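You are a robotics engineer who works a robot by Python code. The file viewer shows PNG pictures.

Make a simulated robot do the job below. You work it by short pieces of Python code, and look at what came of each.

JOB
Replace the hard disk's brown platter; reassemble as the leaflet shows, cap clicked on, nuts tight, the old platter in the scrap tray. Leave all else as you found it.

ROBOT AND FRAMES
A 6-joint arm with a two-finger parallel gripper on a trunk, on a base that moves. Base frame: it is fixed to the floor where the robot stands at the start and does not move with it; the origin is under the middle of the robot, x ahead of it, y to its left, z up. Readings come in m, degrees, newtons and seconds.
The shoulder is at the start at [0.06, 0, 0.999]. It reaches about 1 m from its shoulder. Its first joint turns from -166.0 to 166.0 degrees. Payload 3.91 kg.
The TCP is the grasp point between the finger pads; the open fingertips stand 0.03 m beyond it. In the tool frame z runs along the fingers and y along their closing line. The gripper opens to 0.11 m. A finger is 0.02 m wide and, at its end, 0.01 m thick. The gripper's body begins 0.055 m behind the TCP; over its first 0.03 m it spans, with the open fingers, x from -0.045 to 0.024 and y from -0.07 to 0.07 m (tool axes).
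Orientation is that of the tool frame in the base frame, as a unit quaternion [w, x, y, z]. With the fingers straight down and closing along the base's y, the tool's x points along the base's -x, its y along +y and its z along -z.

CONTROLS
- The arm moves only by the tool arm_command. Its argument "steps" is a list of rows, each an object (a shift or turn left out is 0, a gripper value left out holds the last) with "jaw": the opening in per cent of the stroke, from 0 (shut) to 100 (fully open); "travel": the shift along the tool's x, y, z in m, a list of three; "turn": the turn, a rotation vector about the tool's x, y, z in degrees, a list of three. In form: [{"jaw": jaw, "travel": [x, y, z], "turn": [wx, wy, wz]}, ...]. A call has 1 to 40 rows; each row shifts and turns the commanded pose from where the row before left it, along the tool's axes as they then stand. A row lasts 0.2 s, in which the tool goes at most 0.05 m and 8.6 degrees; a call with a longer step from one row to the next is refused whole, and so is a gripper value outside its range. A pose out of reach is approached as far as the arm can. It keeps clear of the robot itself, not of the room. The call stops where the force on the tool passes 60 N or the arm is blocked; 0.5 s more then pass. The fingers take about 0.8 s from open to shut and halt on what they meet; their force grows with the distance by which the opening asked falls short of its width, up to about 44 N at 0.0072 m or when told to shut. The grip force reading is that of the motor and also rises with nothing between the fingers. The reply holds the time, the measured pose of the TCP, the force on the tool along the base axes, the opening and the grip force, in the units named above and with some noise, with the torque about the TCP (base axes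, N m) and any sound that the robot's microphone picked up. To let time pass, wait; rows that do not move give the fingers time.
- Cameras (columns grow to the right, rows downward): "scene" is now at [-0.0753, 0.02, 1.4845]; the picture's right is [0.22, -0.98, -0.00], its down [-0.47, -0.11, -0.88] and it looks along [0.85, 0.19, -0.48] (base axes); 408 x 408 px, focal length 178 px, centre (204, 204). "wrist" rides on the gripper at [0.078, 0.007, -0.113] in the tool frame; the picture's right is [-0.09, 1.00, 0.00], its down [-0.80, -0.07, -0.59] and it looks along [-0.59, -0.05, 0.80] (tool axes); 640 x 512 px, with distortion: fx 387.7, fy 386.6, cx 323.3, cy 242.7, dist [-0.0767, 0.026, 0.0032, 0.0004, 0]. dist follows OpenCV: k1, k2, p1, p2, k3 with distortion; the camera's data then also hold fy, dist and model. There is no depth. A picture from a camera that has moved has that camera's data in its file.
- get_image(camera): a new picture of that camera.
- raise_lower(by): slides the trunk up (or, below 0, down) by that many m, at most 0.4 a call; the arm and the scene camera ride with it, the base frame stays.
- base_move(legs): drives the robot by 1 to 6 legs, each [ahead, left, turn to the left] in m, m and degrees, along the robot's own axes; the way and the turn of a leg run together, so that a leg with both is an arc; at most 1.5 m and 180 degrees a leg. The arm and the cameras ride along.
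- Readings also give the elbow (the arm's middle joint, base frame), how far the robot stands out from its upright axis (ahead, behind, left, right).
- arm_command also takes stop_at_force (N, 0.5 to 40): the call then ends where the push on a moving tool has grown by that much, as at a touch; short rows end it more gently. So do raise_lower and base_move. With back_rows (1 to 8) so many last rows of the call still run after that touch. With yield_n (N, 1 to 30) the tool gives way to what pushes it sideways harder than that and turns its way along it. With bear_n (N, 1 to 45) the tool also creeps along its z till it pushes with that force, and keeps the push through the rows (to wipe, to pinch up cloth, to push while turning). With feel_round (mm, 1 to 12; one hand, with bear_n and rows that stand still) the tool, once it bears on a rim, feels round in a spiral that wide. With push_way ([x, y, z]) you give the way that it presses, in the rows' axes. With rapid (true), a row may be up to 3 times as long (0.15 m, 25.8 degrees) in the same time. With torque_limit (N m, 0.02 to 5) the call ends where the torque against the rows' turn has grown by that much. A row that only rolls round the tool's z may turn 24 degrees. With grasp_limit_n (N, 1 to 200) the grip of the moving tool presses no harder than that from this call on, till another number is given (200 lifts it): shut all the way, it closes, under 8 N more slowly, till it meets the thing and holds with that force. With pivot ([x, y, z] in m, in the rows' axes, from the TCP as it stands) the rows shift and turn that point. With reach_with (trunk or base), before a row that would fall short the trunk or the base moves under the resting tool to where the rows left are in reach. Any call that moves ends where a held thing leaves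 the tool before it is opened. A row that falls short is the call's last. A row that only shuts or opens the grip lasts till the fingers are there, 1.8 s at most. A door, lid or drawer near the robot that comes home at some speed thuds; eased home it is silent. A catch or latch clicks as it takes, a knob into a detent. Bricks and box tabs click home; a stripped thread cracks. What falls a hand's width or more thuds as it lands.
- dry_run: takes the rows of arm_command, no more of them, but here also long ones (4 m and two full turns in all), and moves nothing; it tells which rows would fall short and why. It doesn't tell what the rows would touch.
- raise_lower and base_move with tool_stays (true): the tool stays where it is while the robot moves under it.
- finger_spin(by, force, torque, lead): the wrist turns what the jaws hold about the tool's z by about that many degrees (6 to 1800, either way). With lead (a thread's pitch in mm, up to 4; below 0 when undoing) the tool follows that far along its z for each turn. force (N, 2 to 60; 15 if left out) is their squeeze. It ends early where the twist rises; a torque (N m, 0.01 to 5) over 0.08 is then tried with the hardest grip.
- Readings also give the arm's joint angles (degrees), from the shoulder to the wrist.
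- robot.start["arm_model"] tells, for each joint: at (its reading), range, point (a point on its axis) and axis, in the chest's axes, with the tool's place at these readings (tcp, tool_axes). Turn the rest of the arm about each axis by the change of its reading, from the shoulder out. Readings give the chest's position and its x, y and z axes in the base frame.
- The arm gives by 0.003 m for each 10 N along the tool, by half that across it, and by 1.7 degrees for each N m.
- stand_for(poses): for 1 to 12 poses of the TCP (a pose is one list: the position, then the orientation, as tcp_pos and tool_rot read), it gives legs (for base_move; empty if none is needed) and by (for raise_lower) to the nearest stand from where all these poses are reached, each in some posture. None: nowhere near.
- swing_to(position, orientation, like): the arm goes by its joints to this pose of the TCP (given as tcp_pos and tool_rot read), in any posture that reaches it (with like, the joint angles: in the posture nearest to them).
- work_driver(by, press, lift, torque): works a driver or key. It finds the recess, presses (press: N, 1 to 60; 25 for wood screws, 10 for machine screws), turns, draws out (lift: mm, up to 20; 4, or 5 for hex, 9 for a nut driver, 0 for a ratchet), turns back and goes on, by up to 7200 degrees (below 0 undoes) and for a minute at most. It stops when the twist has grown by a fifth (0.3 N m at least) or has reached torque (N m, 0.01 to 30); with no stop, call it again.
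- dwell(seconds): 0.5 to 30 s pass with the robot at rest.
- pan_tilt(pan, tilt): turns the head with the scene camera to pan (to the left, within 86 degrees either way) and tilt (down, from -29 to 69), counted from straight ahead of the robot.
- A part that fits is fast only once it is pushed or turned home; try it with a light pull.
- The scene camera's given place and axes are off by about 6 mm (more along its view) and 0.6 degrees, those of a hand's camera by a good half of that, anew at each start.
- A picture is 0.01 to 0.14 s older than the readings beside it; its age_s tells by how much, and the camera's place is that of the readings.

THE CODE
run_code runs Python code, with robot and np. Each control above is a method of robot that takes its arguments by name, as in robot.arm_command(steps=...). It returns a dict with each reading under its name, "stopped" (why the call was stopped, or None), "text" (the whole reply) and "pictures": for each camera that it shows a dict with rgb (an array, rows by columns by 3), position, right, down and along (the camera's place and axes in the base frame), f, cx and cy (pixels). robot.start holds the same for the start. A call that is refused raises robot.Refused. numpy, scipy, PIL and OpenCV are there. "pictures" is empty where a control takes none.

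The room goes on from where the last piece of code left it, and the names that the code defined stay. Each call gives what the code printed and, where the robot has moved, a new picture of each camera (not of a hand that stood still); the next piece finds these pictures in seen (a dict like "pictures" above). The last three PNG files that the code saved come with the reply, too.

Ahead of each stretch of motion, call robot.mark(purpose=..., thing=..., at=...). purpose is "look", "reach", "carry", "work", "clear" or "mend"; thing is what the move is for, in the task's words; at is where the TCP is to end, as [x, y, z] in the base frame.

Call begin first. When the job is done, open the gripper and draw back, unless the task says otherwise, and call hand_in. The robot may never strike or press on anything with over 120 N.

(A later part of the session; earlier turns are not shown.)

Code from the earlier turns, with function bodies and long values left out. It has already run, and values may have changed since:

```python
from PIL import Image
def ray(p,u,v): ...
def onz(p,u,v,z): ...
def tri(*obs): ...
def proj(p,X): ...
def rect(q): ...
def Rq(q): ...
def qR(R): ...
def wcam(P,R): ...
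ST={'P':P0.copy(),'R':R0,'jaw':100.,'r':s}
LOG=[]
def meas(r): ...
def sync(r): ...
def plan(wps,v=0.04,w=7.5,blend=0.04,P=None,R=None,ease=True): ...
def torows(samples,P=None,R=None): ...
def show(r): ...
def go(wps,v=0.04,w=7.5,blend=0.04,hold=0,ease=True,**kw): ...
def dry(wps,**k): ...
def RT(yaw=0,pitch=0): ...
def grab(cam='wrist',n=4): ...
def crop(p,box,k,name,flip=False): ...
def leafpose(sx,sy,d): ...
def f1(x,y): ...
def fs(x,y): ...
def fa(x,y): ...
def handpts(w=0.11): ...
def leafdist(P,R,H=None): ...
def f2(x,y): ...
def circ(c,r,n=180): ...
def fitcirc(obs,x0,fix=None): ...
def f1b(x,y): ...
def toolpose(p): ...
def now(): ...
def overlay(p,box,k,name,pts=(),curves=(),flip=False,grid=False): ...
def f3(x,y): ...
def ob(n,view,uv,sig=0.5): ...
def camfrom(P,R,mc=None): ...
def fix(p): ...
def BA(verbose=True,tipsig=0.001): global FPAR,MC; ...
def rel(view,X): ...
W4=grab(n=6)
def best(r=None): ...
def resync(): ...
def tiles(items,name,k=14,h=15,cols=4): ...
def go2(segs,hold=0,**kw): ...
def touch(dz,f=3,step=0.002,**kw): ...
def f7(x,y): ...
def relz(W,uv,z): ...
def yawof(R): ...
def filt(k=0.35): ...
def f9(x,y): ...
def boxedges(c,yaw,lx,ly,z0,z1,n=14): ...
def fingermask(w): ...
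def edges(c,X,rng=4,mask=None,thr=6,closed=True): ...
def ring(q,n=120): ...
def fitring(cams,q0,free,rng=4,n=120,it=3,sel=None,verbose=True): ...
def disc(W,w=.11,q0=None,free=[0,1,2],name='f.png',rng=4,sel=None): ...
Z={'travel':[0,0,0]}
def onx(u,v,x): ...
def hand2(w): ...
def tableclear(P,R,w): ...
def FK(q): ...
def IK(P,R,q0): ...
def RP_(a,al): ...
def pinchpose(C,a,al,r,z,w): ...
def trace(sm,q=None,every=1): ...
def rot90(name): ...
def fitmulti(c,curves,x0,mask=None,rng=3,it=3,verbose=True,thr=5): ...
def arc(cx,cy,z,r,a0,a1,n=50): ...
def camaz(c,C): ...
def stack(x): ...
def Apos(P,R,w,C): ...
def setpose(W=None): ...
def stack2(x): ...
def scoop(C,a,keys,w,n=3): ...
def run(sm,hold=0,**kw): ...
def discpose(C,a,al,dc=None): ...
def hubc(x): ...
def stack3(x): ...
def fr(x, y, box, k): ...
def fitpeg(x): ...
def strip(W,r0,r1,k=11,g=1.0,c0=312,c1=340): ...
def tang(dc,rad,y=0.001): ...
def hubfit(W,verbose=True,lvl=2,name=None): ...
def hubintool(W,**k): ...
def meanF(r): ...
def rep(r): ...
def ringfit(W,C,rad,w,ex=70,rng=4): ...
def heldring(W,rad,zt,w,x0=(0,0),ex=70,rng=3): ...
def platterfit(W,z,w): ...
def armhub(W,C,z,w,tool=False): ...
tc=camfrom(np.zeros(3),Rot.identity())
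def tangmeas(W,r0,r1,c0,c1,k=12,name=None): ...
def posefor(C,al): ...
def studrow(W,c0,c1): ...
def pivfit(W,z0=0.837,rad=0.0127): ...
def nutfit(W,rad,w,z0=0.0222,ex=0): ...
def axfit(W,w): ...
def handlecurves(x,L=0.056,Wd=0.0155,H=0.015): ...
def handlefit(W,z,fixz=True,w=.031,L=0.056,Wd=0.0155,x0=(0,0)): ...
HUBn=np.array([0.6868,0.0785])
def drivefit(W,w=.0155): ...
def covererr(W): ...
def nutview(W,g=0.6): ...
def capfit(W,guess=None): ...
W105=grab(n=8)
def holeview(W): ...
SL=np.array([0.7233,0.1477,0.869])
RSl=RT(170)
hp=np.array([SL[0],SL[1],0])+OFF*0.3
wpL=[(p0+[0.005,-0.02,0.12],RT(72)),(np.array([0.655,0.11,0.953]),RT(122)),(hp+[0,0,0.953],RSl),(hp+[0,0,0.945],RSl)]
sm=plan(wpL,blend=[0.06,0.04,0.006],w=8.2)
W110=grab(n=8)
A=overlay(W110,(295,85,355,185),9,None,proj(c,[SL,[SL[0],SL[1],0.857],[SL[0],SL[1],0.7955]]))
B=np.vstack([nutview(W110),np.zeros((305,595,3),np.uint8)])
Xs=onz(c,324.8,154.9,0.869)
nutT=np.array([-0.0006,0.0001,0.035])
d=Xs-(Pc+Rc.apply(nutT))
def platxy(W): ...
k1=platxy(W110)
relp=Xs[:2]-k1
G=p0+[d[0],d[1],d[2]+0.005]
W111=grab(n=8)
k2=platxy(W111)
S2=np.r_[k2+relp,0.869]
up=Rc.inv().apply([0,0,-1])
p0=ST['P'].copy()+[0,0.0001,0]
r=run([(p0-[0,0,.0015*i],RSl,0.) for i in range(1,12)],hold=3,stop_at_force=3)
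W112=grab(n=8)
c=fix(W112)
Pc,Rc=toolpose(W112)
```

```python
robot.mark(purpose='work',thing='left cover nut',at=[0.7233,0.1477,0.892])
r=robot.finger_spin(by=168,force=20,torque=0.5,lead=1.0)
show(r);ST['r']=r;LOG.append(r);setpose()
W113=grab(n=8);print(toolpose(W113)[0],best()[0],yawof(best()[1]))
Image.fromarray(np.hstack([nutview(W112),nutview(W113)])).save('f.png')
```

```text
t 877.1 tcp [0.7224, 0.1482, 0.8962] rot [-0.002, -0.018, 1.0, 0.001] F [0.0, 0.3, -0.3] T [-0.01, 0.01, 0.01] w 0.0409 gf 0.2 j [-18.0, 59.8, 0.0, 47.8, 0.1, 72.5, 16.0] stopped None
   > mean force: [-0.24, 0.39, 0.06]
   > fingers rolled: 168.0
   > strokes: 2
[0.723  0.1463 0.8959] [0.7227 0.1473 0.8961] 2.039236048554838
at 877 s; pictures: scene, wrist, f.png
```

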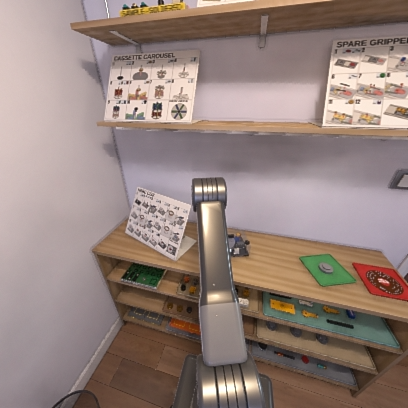

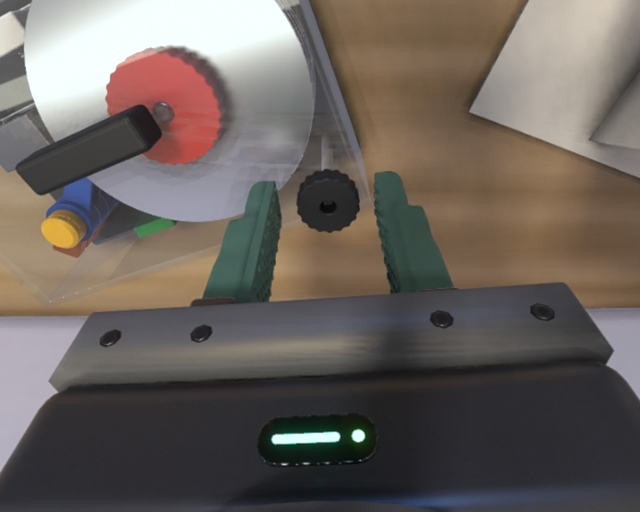

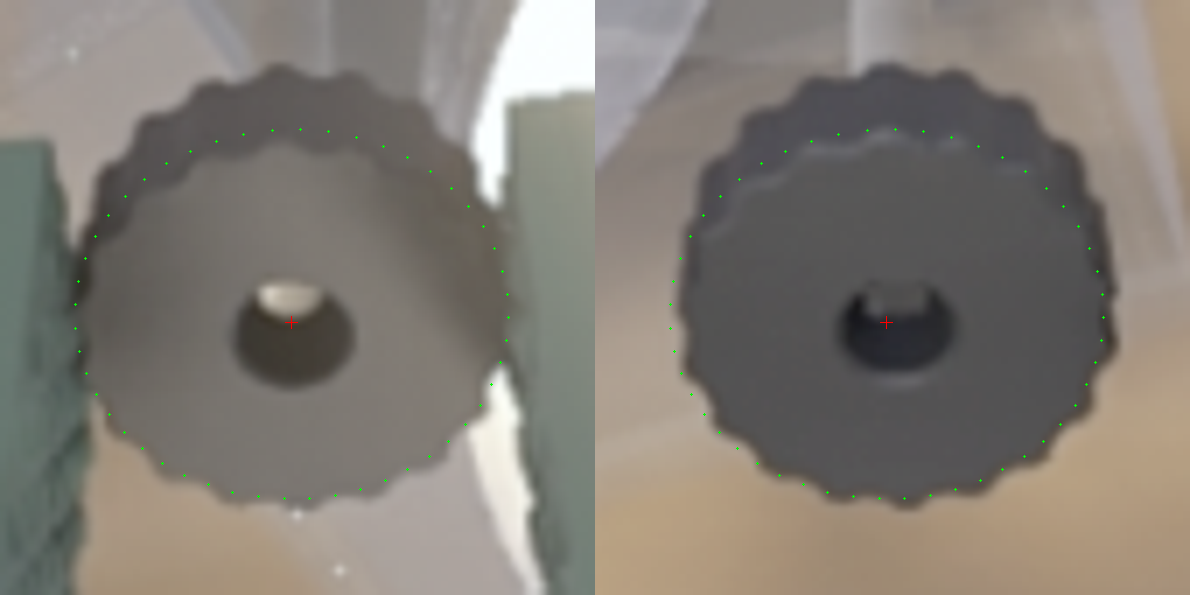

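```python
def stroke(first=None,last=False):
    back=[{'turn':[0,0,-24],'jaw':32} for _ in range(7)]
    if first is not None: back[0]['travel']=first
    rows=back+[{'jaw':0}]+[{'turn':[0,0,24],'travel':[0,0,0.001*24/360]} for _ in range(7)]+[{'jaw':32}]
    r=robot.arm_command(steps=rows,grasp_limit_n=20,torque_limit=0.12);ST['r']=r;LOG.append(r);show(r);return r
r=stroke([0,0.0003,0.0002])
if not r['stopped']: r=stroke()
if not r['stopped']: r=stroke()
setpose();W114=grab(n=8);print(toolpose(W114)[0],best()[0],yawof(best()[1]))
Image.fromarray(np.hstack([nutview(W113),nutview(W114)])).save('f.png')
```

```text
t 881.7 tcp [0.7228, 0.1476, 0.896] rot [-0.002, -0.016, 1.0, 0.0] F [0.3, -0.3, 0.2] T [0.01, 0.01, -0.02] w 0.0351 gf 0.1 j [-18.1, 59.8, 0.0, 47.9, 0.0, 72.3, 16.3] stopped None
   > joints allow a turn about the tool's z of: [150.0, -180.0]
t 886.4 tcp [0.7232, 0.1476, 0.8951] rot [-0.002, -0.016, 1.0, 0.0] F [0.2, 0.1, -0.1] T [-0.01, -0.03, 0.0] w 0.0347 gf 0.0 j [-18.1, 59.9, 0.0, 47.9, 0.1, 72.3, 16.3] stopped None
   > joints allow a turn about the tool's z of: [150.0, -180.0]
t 891.1 tcp [0.7219, 0.1488, 0.8929] rot [-0.002, -0.018, 1.0, -0.001] F [-0.8, 0.0, -0.5] T [-0.01, -0.03, -0.03] w 0.0356 gf 0.0 j [-18.2, 59.9, 0.0, 47.8, 0.0, 72.3, 16.1] stopped None
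   > joints allow a turn about the tool's z of: [150.0, -180.0]
[0.7223 0.1488 0.8938] [0.7221 0.1488 0.8933] 2.061690629481001
at 891 s; pictures: scene, wrist, f.png
```

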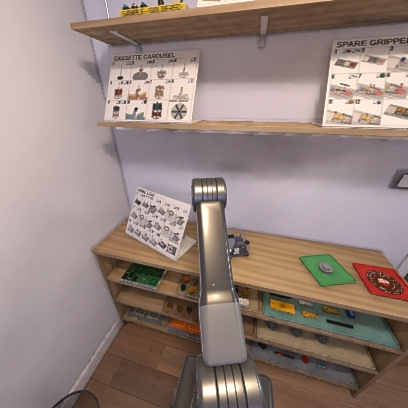

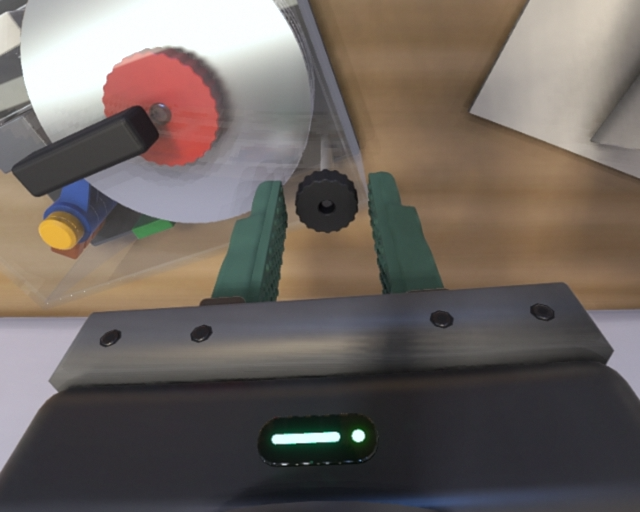

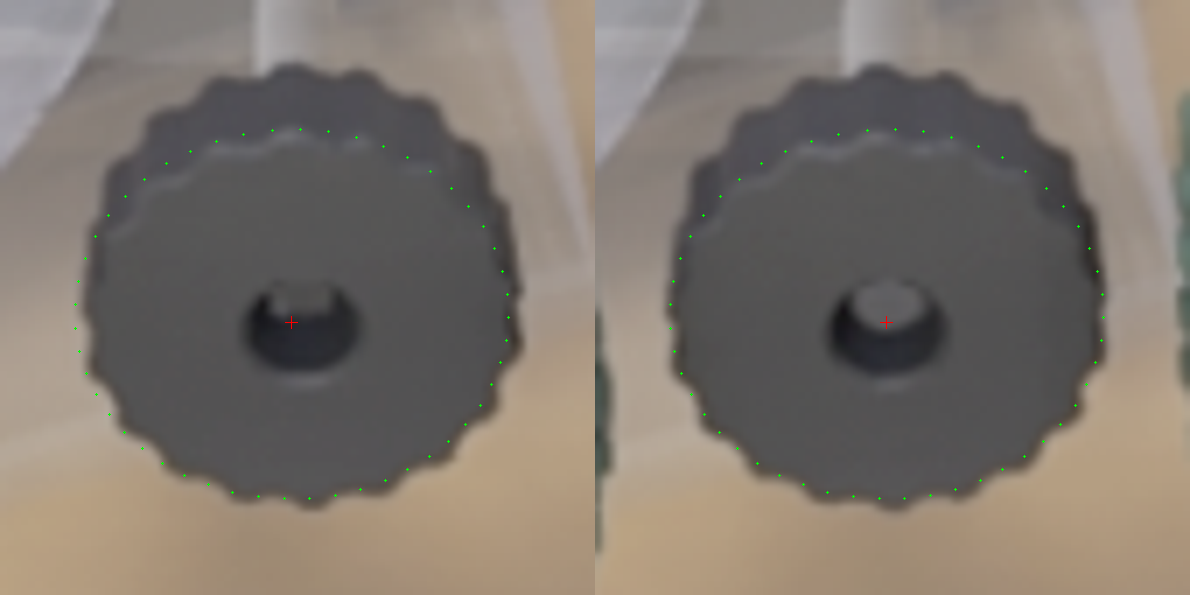

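```python
n=0
for k in range(6):
    r=stroke();n+=1
    if r['stopped']: break
print('strokes',n)
setpose();W115=grab(n=8);print(toolpose(W115)[0],best()[0],yawof(best()[1]))
Image.fromarray(np.hstack([nutview(W4),nutview(W114),nutview(W115)])).save('f.png')
```

```text
t 895.8 tcp [0.724, 0.1492, 0.8928] rot [-0.003, -0.015, 1.0, -0.001] F [0.0, 0.8, 0.9] T [-0.01, -0.01, 0.0] w 0.035 gf 0.1 j [-18.1, 60.2, 0.0, 47.3, 0.1, 72.8, 16.3] stopped None
   > joints allow a turn about the tool's z of: [150.0, -180.0]
t 900.4 tcp [0.7227, 0.1481, 0.8924] rot [0.0, -0.015, 1.0, -0.002] F [-1.0, -0.2, 1.1] T [0.01, -0.04, 0.0] w 0.035 gf 0.0 j [-18.2, 59.9, 0.0, 48.1, -0.2, 71.9, 16.4] stopped None
   > joints allow a turn about the tool's z of: [150.0, -180.0]
t 905.0 tcp [0.7228, 0.1469, 0.8906] rot [-0.002, -0.014, 1.0, 0.0] F [0.0, -0.3, 0.0] T [-0.03, 0.04, -0.02] w 0.0348 gf 0.1 j [-18.1, 60.1, 0.0, 47.9, 0.1, 72.0, 16.4] stopped None
   > joints allow a turn about the tool's z of: [150.0, -180.0]
t 910.3 tcp [0.7232, 0.1489, 0.8913] rot [-0.001, -0.019, 1.0, -0.001] F [-0.4, 0.2, 0.4] T [0.01, -0.01, 0.01] w 0.0345 gf 0.1 j [-18.1, 60.1, 0.0, 48.0, 0.0, 72.0, 16.0] stopped None
   > joints allow a turn about the tool's z of: [150.0, -180.0]
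t 915.0 tcp [0.7233, 0.1481, 0.8913] rot [-0.004, -0.016, 1.0, -0.001] F [0.0, -0.1, -0.1] T [0.03, 0.02, 0.0] w 0.0359 gf 0.2 j [-18.1, 60.4, 0.0, 47.5, 0.0, 72.5, 16.3] stopped None
   > joints allow a turn about the tool's z of: [150.0, -180.0]
t 919.5 tcp [0.7235, 0.1481, 0.8904] rot [-0.002, -0.018, 1.0, -0.001] F [0.6, -0.2, 0.3] T [0.03, 0.0, -0.03] w 0.0347 gf 0.0 j [-18.1, 60.3, 0.0, 47.8, 0.0, 72.1, 16.0] stopped None
   > joints allow a turn about the tool's z of: [150.0, -180.0]
strokes 6
[0.7241 0.1471 0.8894] [0.7238 0.1476 0.8899] 2.088643080356111
at 920 s; pictures: scene, wrist, f.png
```

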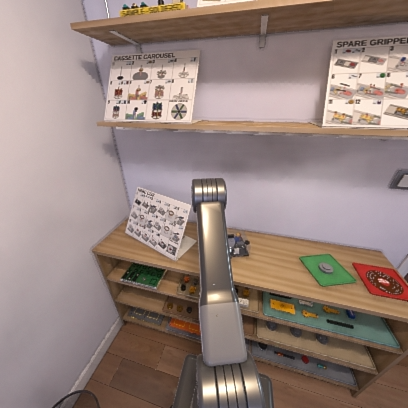

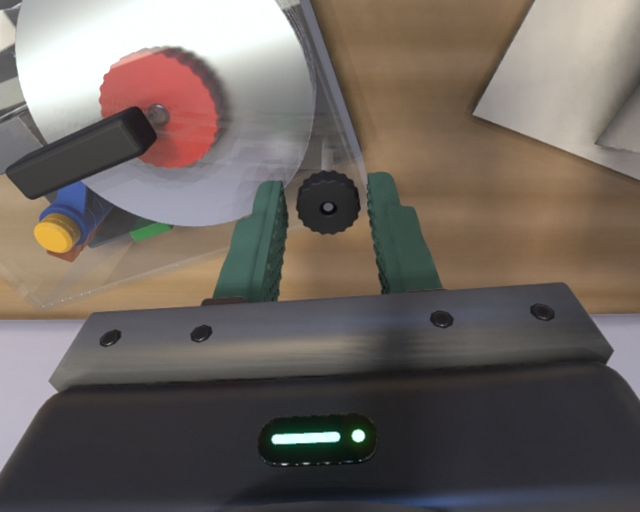

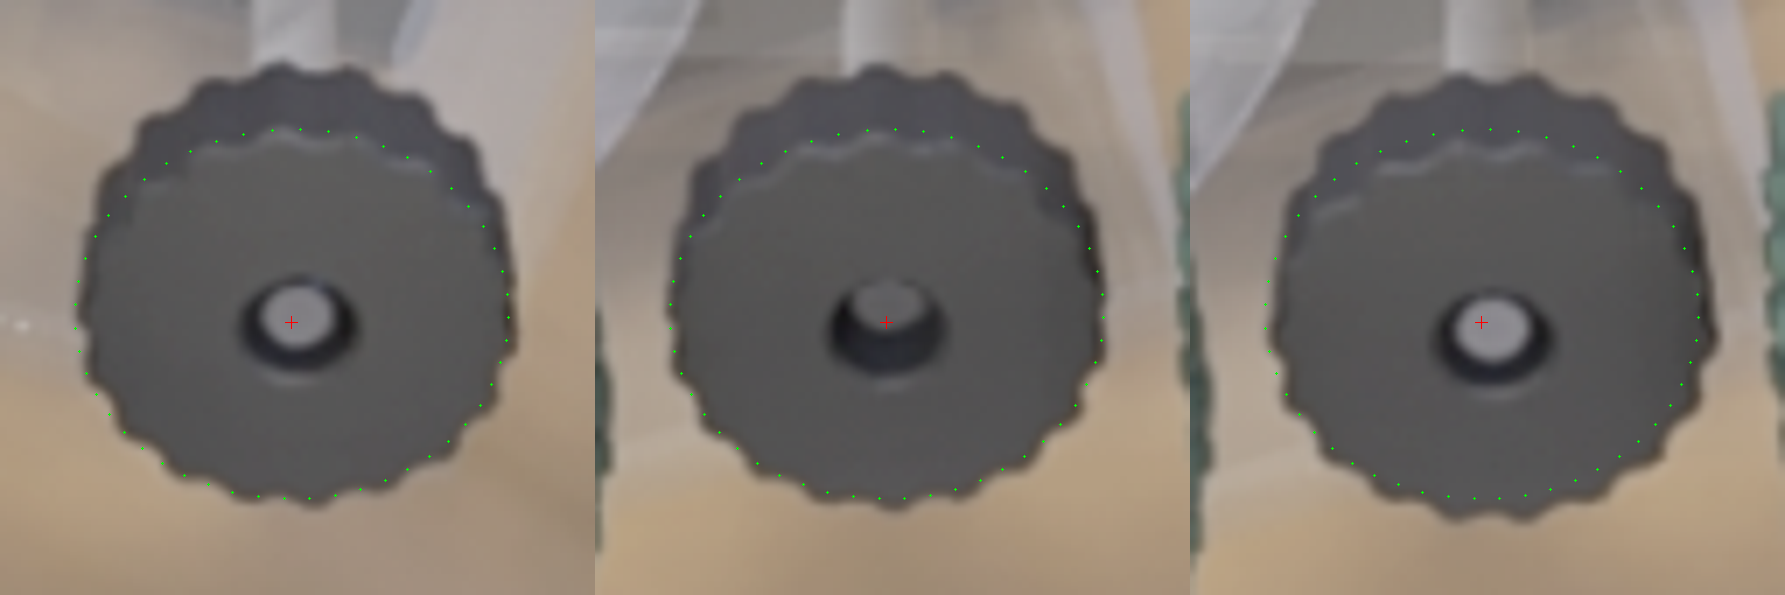

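```python
back=[{'turn':[0,0,-24]} for _ in range(7)];back[0]['travel']=[0,0.0004,-0.001]
r=robot.arm_command(steps=back,grasp_limit_n=200);show(r)
r=robot.finger_spin(by=150,force=20,torque=0.5,lead=1.0)
show(r);ST['r']=r;LOG.append(r);setpose();ST['jaw']=r['gripper_width']/0.11*100
W116=grab(n=8);print(toolpose(W116)[0],best()[0],yawof(best()[1]))
Image.fromarray(np.hstack([nutview(W4),nutview(W115),nutview(W116)])).save('f.png')
```

```text
t 921.4 tcp [0.7228, 0.1492, 0.8912] rot [0.0, 0.996, -0.085, 0.001] F [-0.4, 0.0, -0.8] T [-0.01, -0.02, 0.01] w 0.0347 gf 0.1 j [-18.2, 60.1, 0.0, 48.0, 0.0, 71.7, -152.1] stopped None
   > joints allow a turn about the tool's z of: [320.0, -20.0]
t 928.8 tcp [0.725, 0.1473, 0.8906] rot [-0.004, -0.172, 0.985, -0.001] F [0.4, -0.2, 0.0] T [-0.03, 0.02, 0.03] w 0.0409 gf 0.1 j [-18.1, 60.5, 0.0, 47.4, -0.1, 72.5, -1.7] stopped None
   > mean force: [0.22, -0.05, 0.13]
   > fingers rolled: 150.0
   > strokes: 2
[0.7234 0.1485 0.8897] [0.7242 0.1479 0.8901] 19.858044194840364
at 929 s; pictures: scene, wrist, f.png
```

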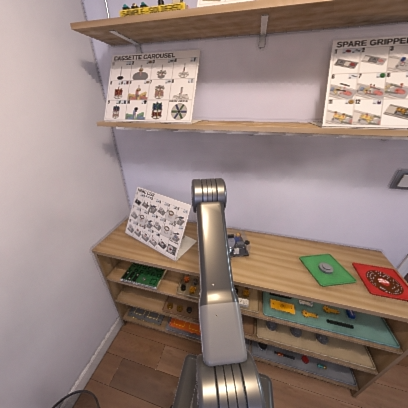

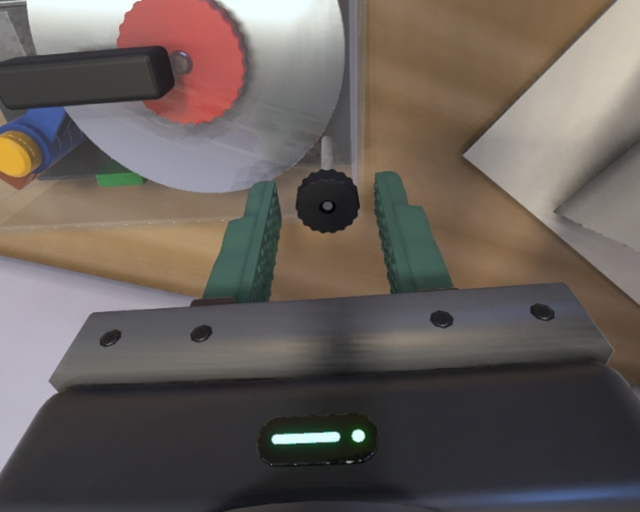

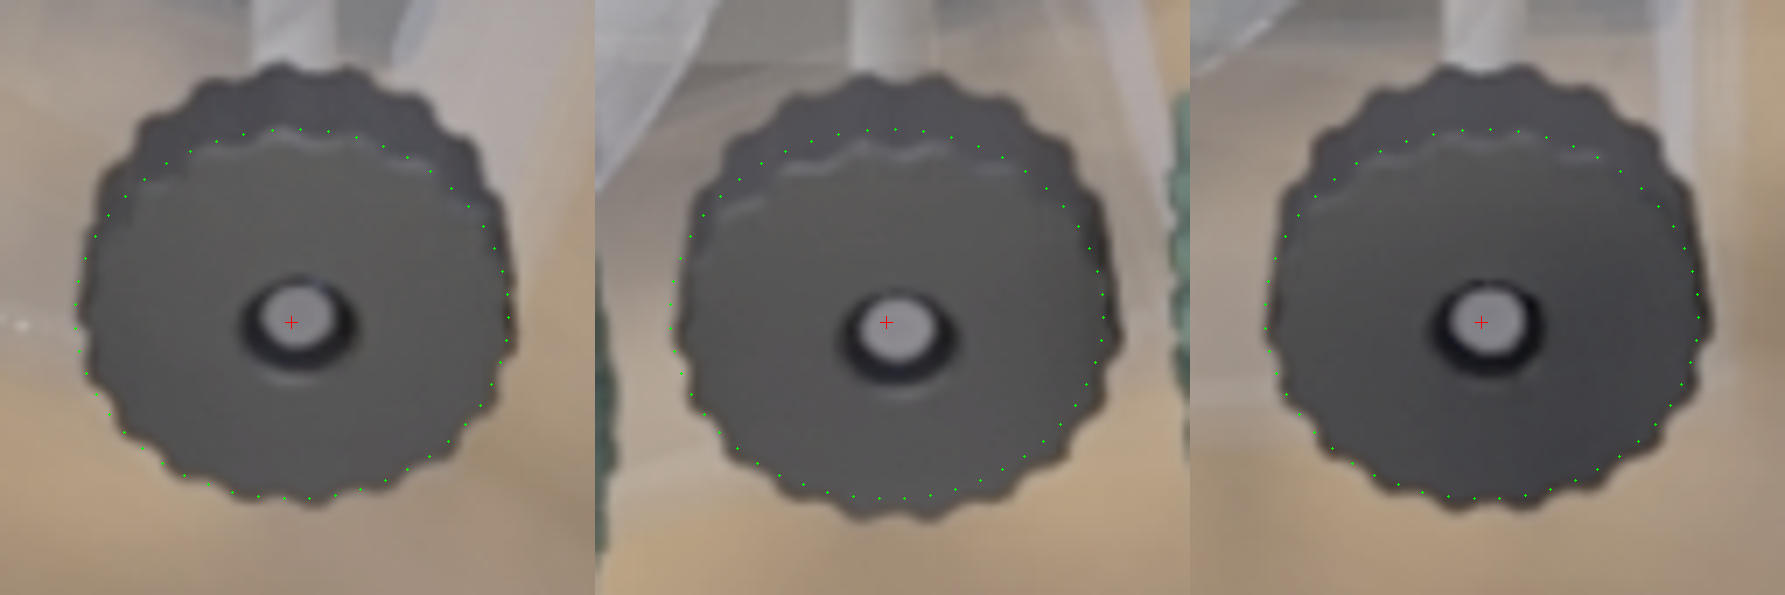

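```python
r=robot.arm_command(steps=[{'turn':[0,0,-24],'jaw':32} for _ in range(3)]+[{'jaw':0},Z],grasp_limit_n=200);show(r)
W117=grab(n=4)
r=robot.arm_command(steps=[{'turn':[0,0,5]} for _ in range(14)]+[Z,Z],torque_limit=0.36);show(r);ST['r']=r;LOG.append(r);setpose();ST['jaw']=0.
print('Tz',np.mean([robot.get_image(camera='wrist').get('ft_torque',[0,0,np.nan])[2] for _ in range(6)]))
W118=grab(n=6);print(yawof(toolpose(W117)[1]),yawof(toolpose(W118)[1]))
Image.fromarray(np.hstack([nutview(W116),nutview(W117),nutview(W118)])).save('f.png')
```

```text
t 930.7 tcp [0.7227, 0.1494, 0.8888] rot [0.003, 0.722, -0.692, -0.001] F [0.2, 1.0, 0.0] T [-0.01, 0.29, 0.1] w 0.0255 gf 43.8 j [-18.2, 60.3, 0.0, 47.6, -0.1, 72.2, -74.1] stopped None
   > mean force: [0.4, 0.17, 0.65]
   > joints allow a turn about the tool's z of: [240.0, -90.0]
t 931.8 tcp [0.7227, 0.149, 0.8888] rot [-0.003, -0.668, 0.744, 0.001] F [-2.2, -0.7, 1.3] T [0.07, 0.04, -0.19] w 0.0255 gf 43.7 j [-18.2, 60.4, 0.0, 47.6, -0.1, 72.2, -65.5] stopped stopped in row 3: the torque grew by the amount asked; the commanded pose is now the measured one
   > joints allow a turn about the tool's z of: [230.0, -100.0]
   > stopped in row 3: the torque grew by the amount asked; the commanded pose is now the measured one
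Tz nan
92.41366000511061 83.75557382438761
at 932 s; pictures: scene, wrist, f.png
```

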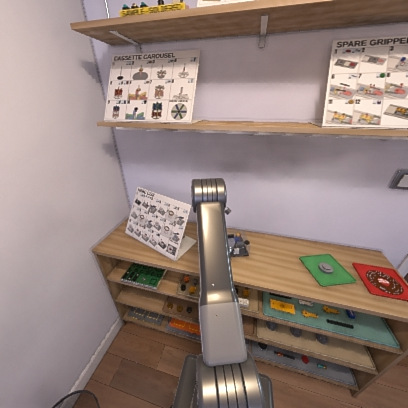

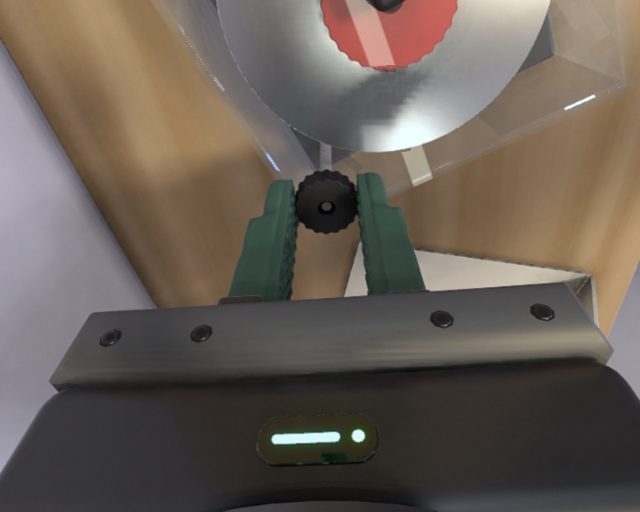

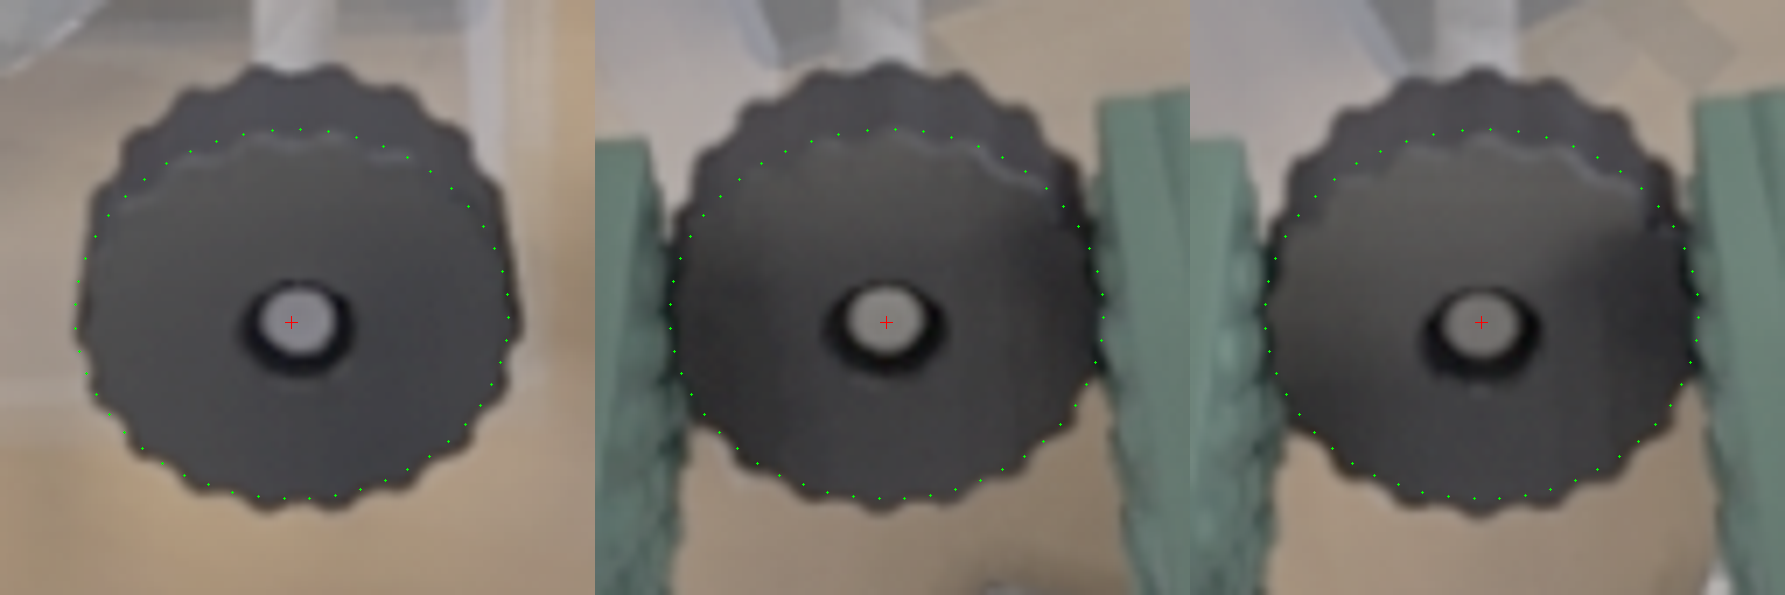

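```python
r=robot.arm_command(steps=[{'turn':[0,0,2]} for _ in range(14)]+[Z,Z],torque_limit=0.22);show(r);ST['r']=r;LOG.append(r);setpose()
W119=grab(n=6);print(yawof(toolpose(W118)[1]),yawof(toolpose(W119)[1]))
Image.fromarray(np.hstack([nutview(W118),nutview(W119)])).save('f.png')
```

```text
t 932.5 tcp [0.7227, 0.149, 0.8888] rot [-0.004, -0.664, 0.747, 0.0] F [0.0, -0.6, -0.6] T [0.01, -0.25, -0.3] w 0.0255 gf 44.3 j [-18.2, 60.4, 0.0, 47.6, -0.2, 72.3, -65.1] stopped stopped in row 2: the torque grew by the amount asked; the commanded pose is now the measured one
   > joints allow a turn about the tool's z of: [230.0, -100.0]
   > stopped in row 2: the torque grew by the amount asked; the commanded pose is now the measured one
83.75557382438761 83.43286070527162
at 933 s; pictures: scene, wrist, f.png
```

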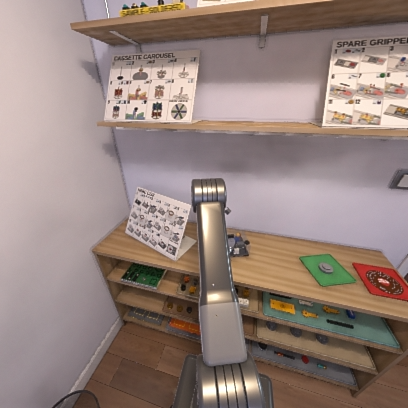

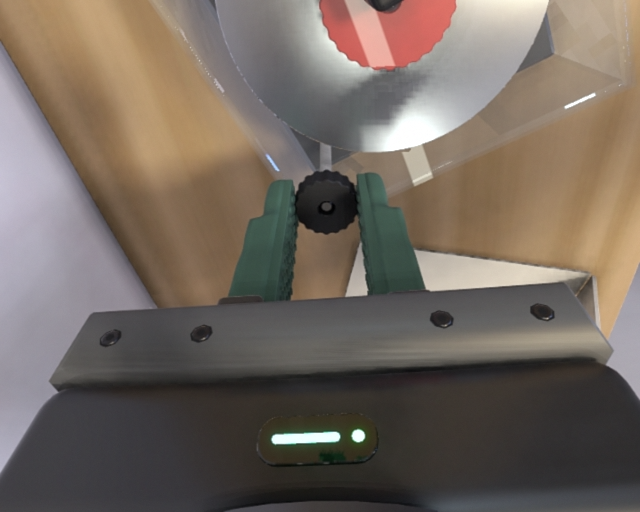

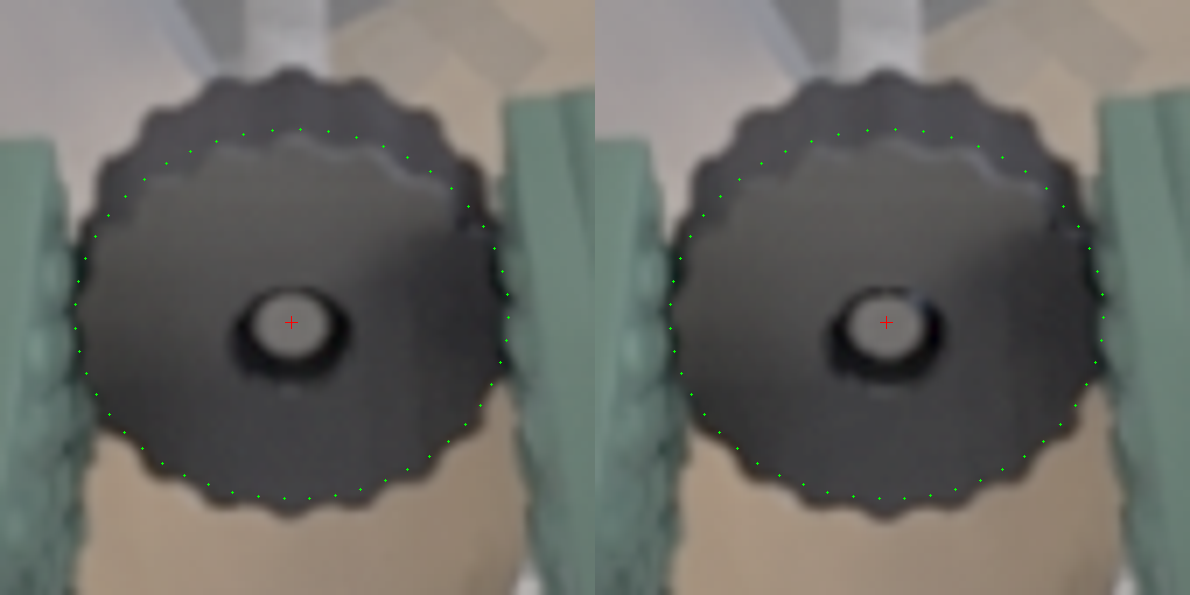

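```python
r=robot.arm_command(steps=[{'turn':[0,0,2]} for _ in range(4)]+[Z,Z]);show(r);ST['r']=r;LOG.append(r);setpose()
W120=grab(n=6);print(yawof(toolpose(W119)[1]),yawof(toolpose(W120)[1]))
Image.fromarray(np.hstack([nutview(W119),nutview(W120)])).save('f.png')
```

```text
t 933.8 tcp [0.7228, 0.1494, 0.8888] rot [-0.005, -0.619, 0.786, 0.0] F [-0.3, -0.3, 0.8] T [0.06, 0.22, 0.35] w 0.0256 gf 43.8 j [-18.2, 60.4, 0.0, 47.5, -0.3, 72.5, -58.1] stopped None
   > mean force: [-0.54, 0.15, 0.23]
   > joints allow a turn about the tool's z of: [230.0, -110.0]
83.43286070527162 76.47711320384268
at 934 s; pictures: scene, wrist, f.png
```

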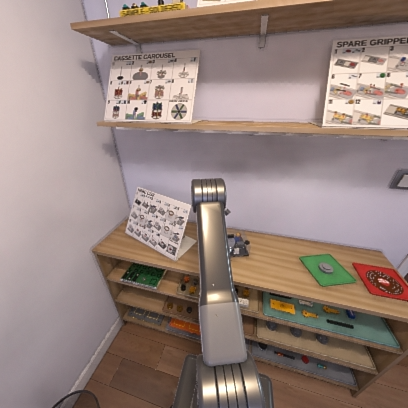

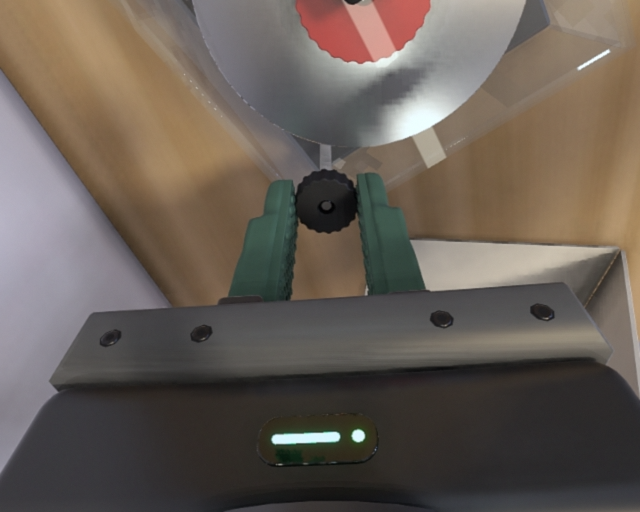

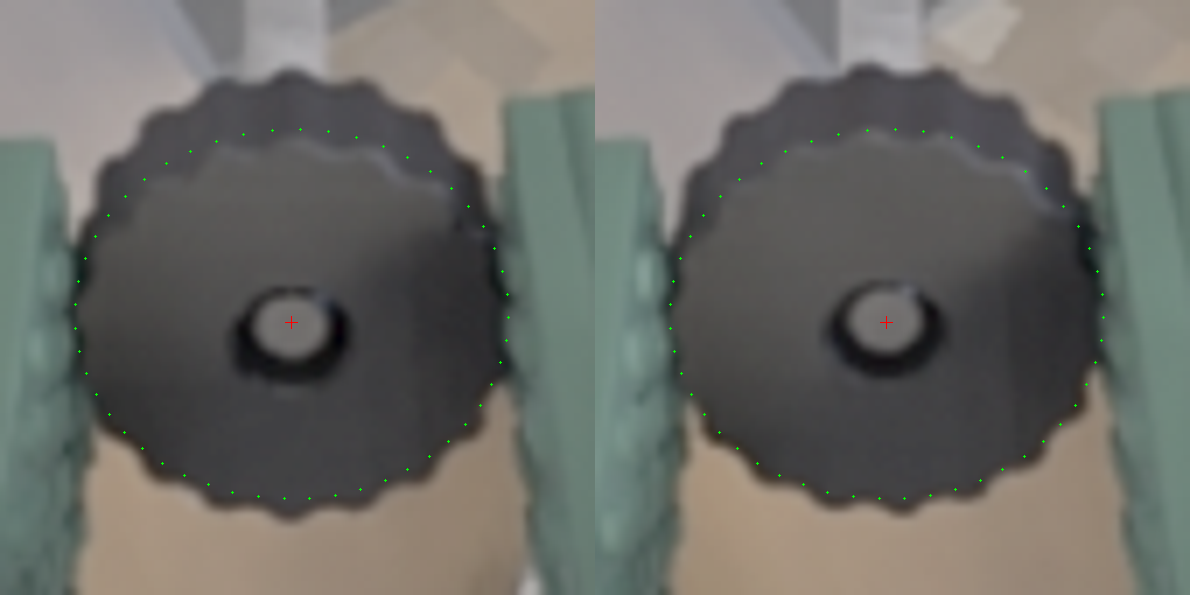

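```python
END=np.array([0.60,0.05,1.04])
robot.mark(purpose='clear',thing='left cover nut',at=[float(x) for x in END])
r=robot.arm_command(steps=[{'jaw':40}]);ST['jaw']=40.;ST['r']=r;show(r)
W121=grab(n=4);setpose()
wp=[(ST['P']+[0,0,0.06],ST['R'],40),(END,RT(70),80)]
sm=plan(wp,blend=[0.03],v=0.035);print([round(float(leafdist(p,r_)),3) for p,r_,j in sm])
r=run(sm,hold=1)
W122=grab(n=8);Image.fromarray(W122['rgb']).resize((1280,1024),Image.BICUBIC).save('a.png')
S=grab('scene',8);S0=robot.start['pictures']['scene'];print(S['position'],S['along'],S0['position'],S0['along'])
Image.fromarray(np.vstack([overlay(p,(90,170,408,350),4.5,None) for p in (S0,S)])).save('b.png')
Image.fromarray(np.hstack([nutview(W4),nutview(W121)])).save('f.png')
```

```text
t 934.6 tcp [0.7249, 0.1489, 0.8906] rot [-0.005, -0.611, 0.791, -0.001] F [-0.8, -0.1, -0.2] T [0.0, 0.01, 0.04] w 0.0439 gf 0.1 j [-18.2, 60.5, 0.0, 47.4, -0.3, 72.6, -57.2] stopped None
   > mean force: [-0.13, 0.09, -0.18]
   > joints allow a turn about the tool's z of: [230.0, -110.0]
[0.036, 0.041, 0.063, 0.087, 0.113, 0.14, 0.168, 0.18]
t 936.6 tcp [0.5993, 0.0483, 1.039] rot [0.002, -0.576, 0.817, 0.003] F [1.2, -0.6, 0.5] T [-0.01, 0.01, 0.01] w 0.088 gf 0.0 j [-11.9, 34.1, 0.0, 70.3, 0.3, 75.5, -58.6] stopped None
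   > joints allow a turn about the tool's z of: [230.0, -110.0]
   err mm [-0.7 -1.7 -1. ] deg [0.4132 0.0094 0.3691]
[-0.0747  0.0215  1.4845] [ 0.8533  0.1929 -0.4844] [-0.0753  0.02    1.4845] [ 0.8535  0.1934 -0.4838]
at 937 s; pictures: scene, wrist, a.png, b.png, f.png
```

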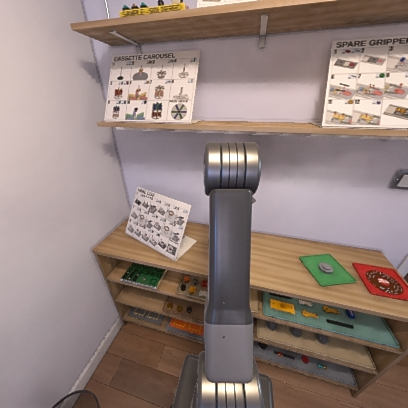

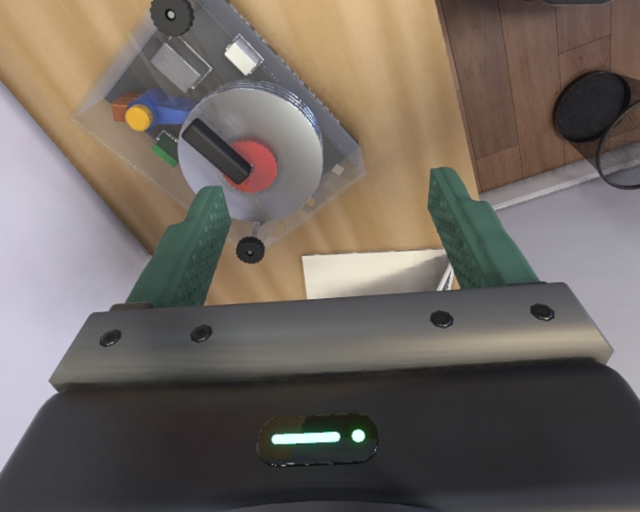

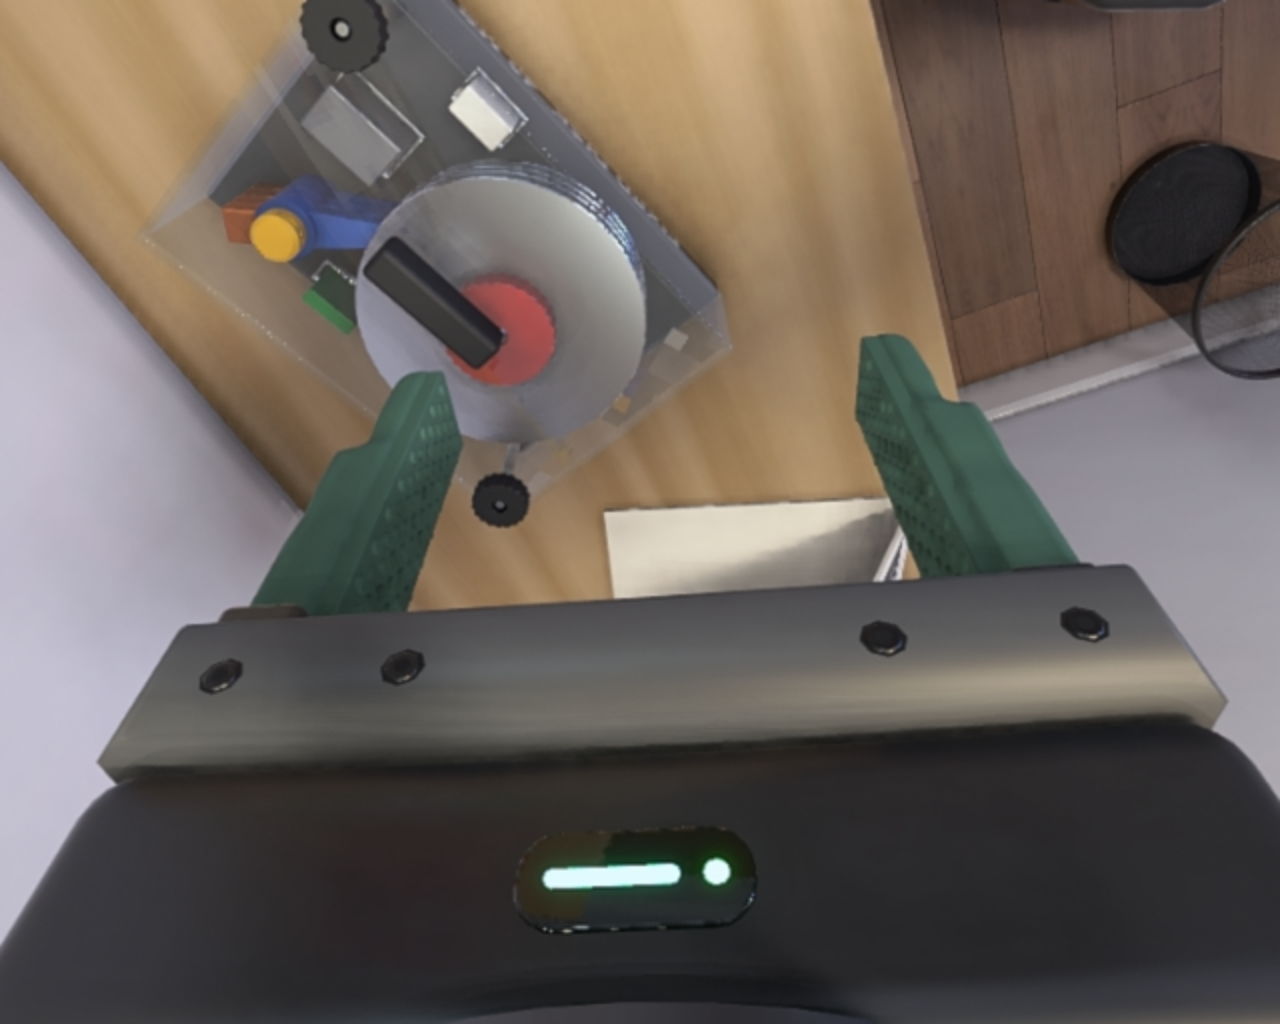

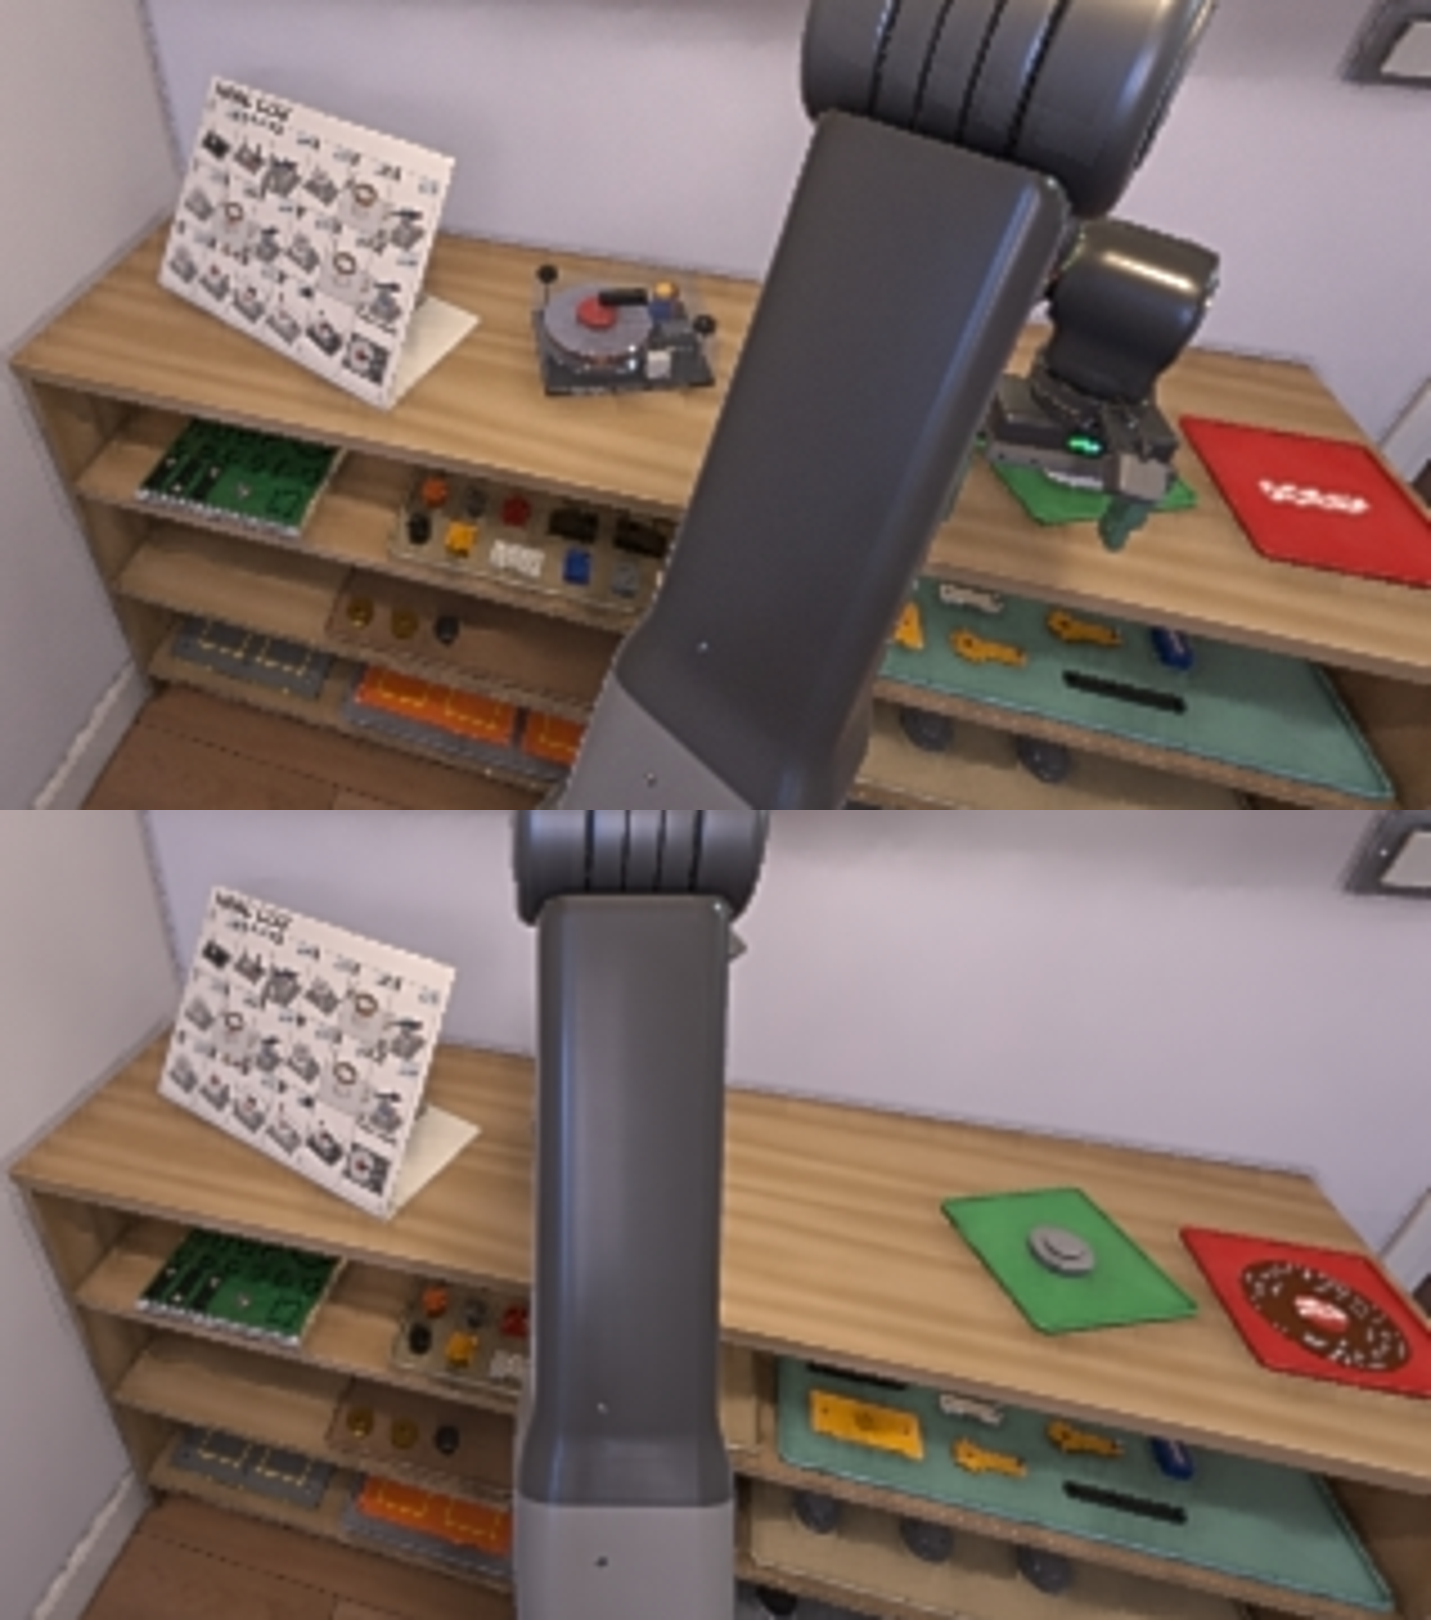

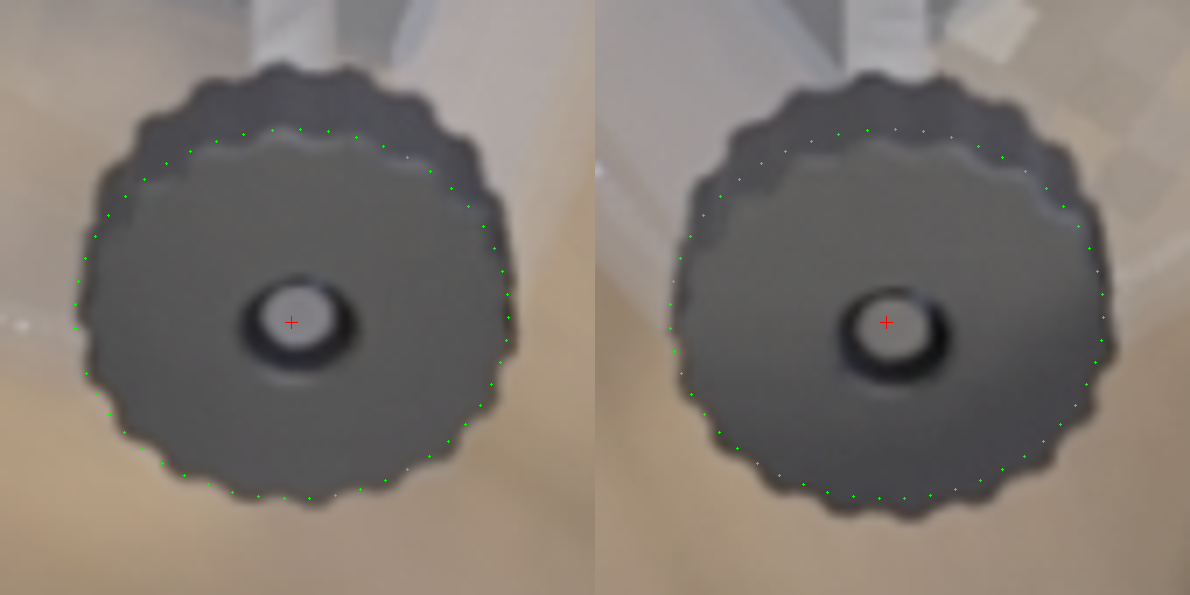

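Request:
hand_in()

```text
Handed in.
```

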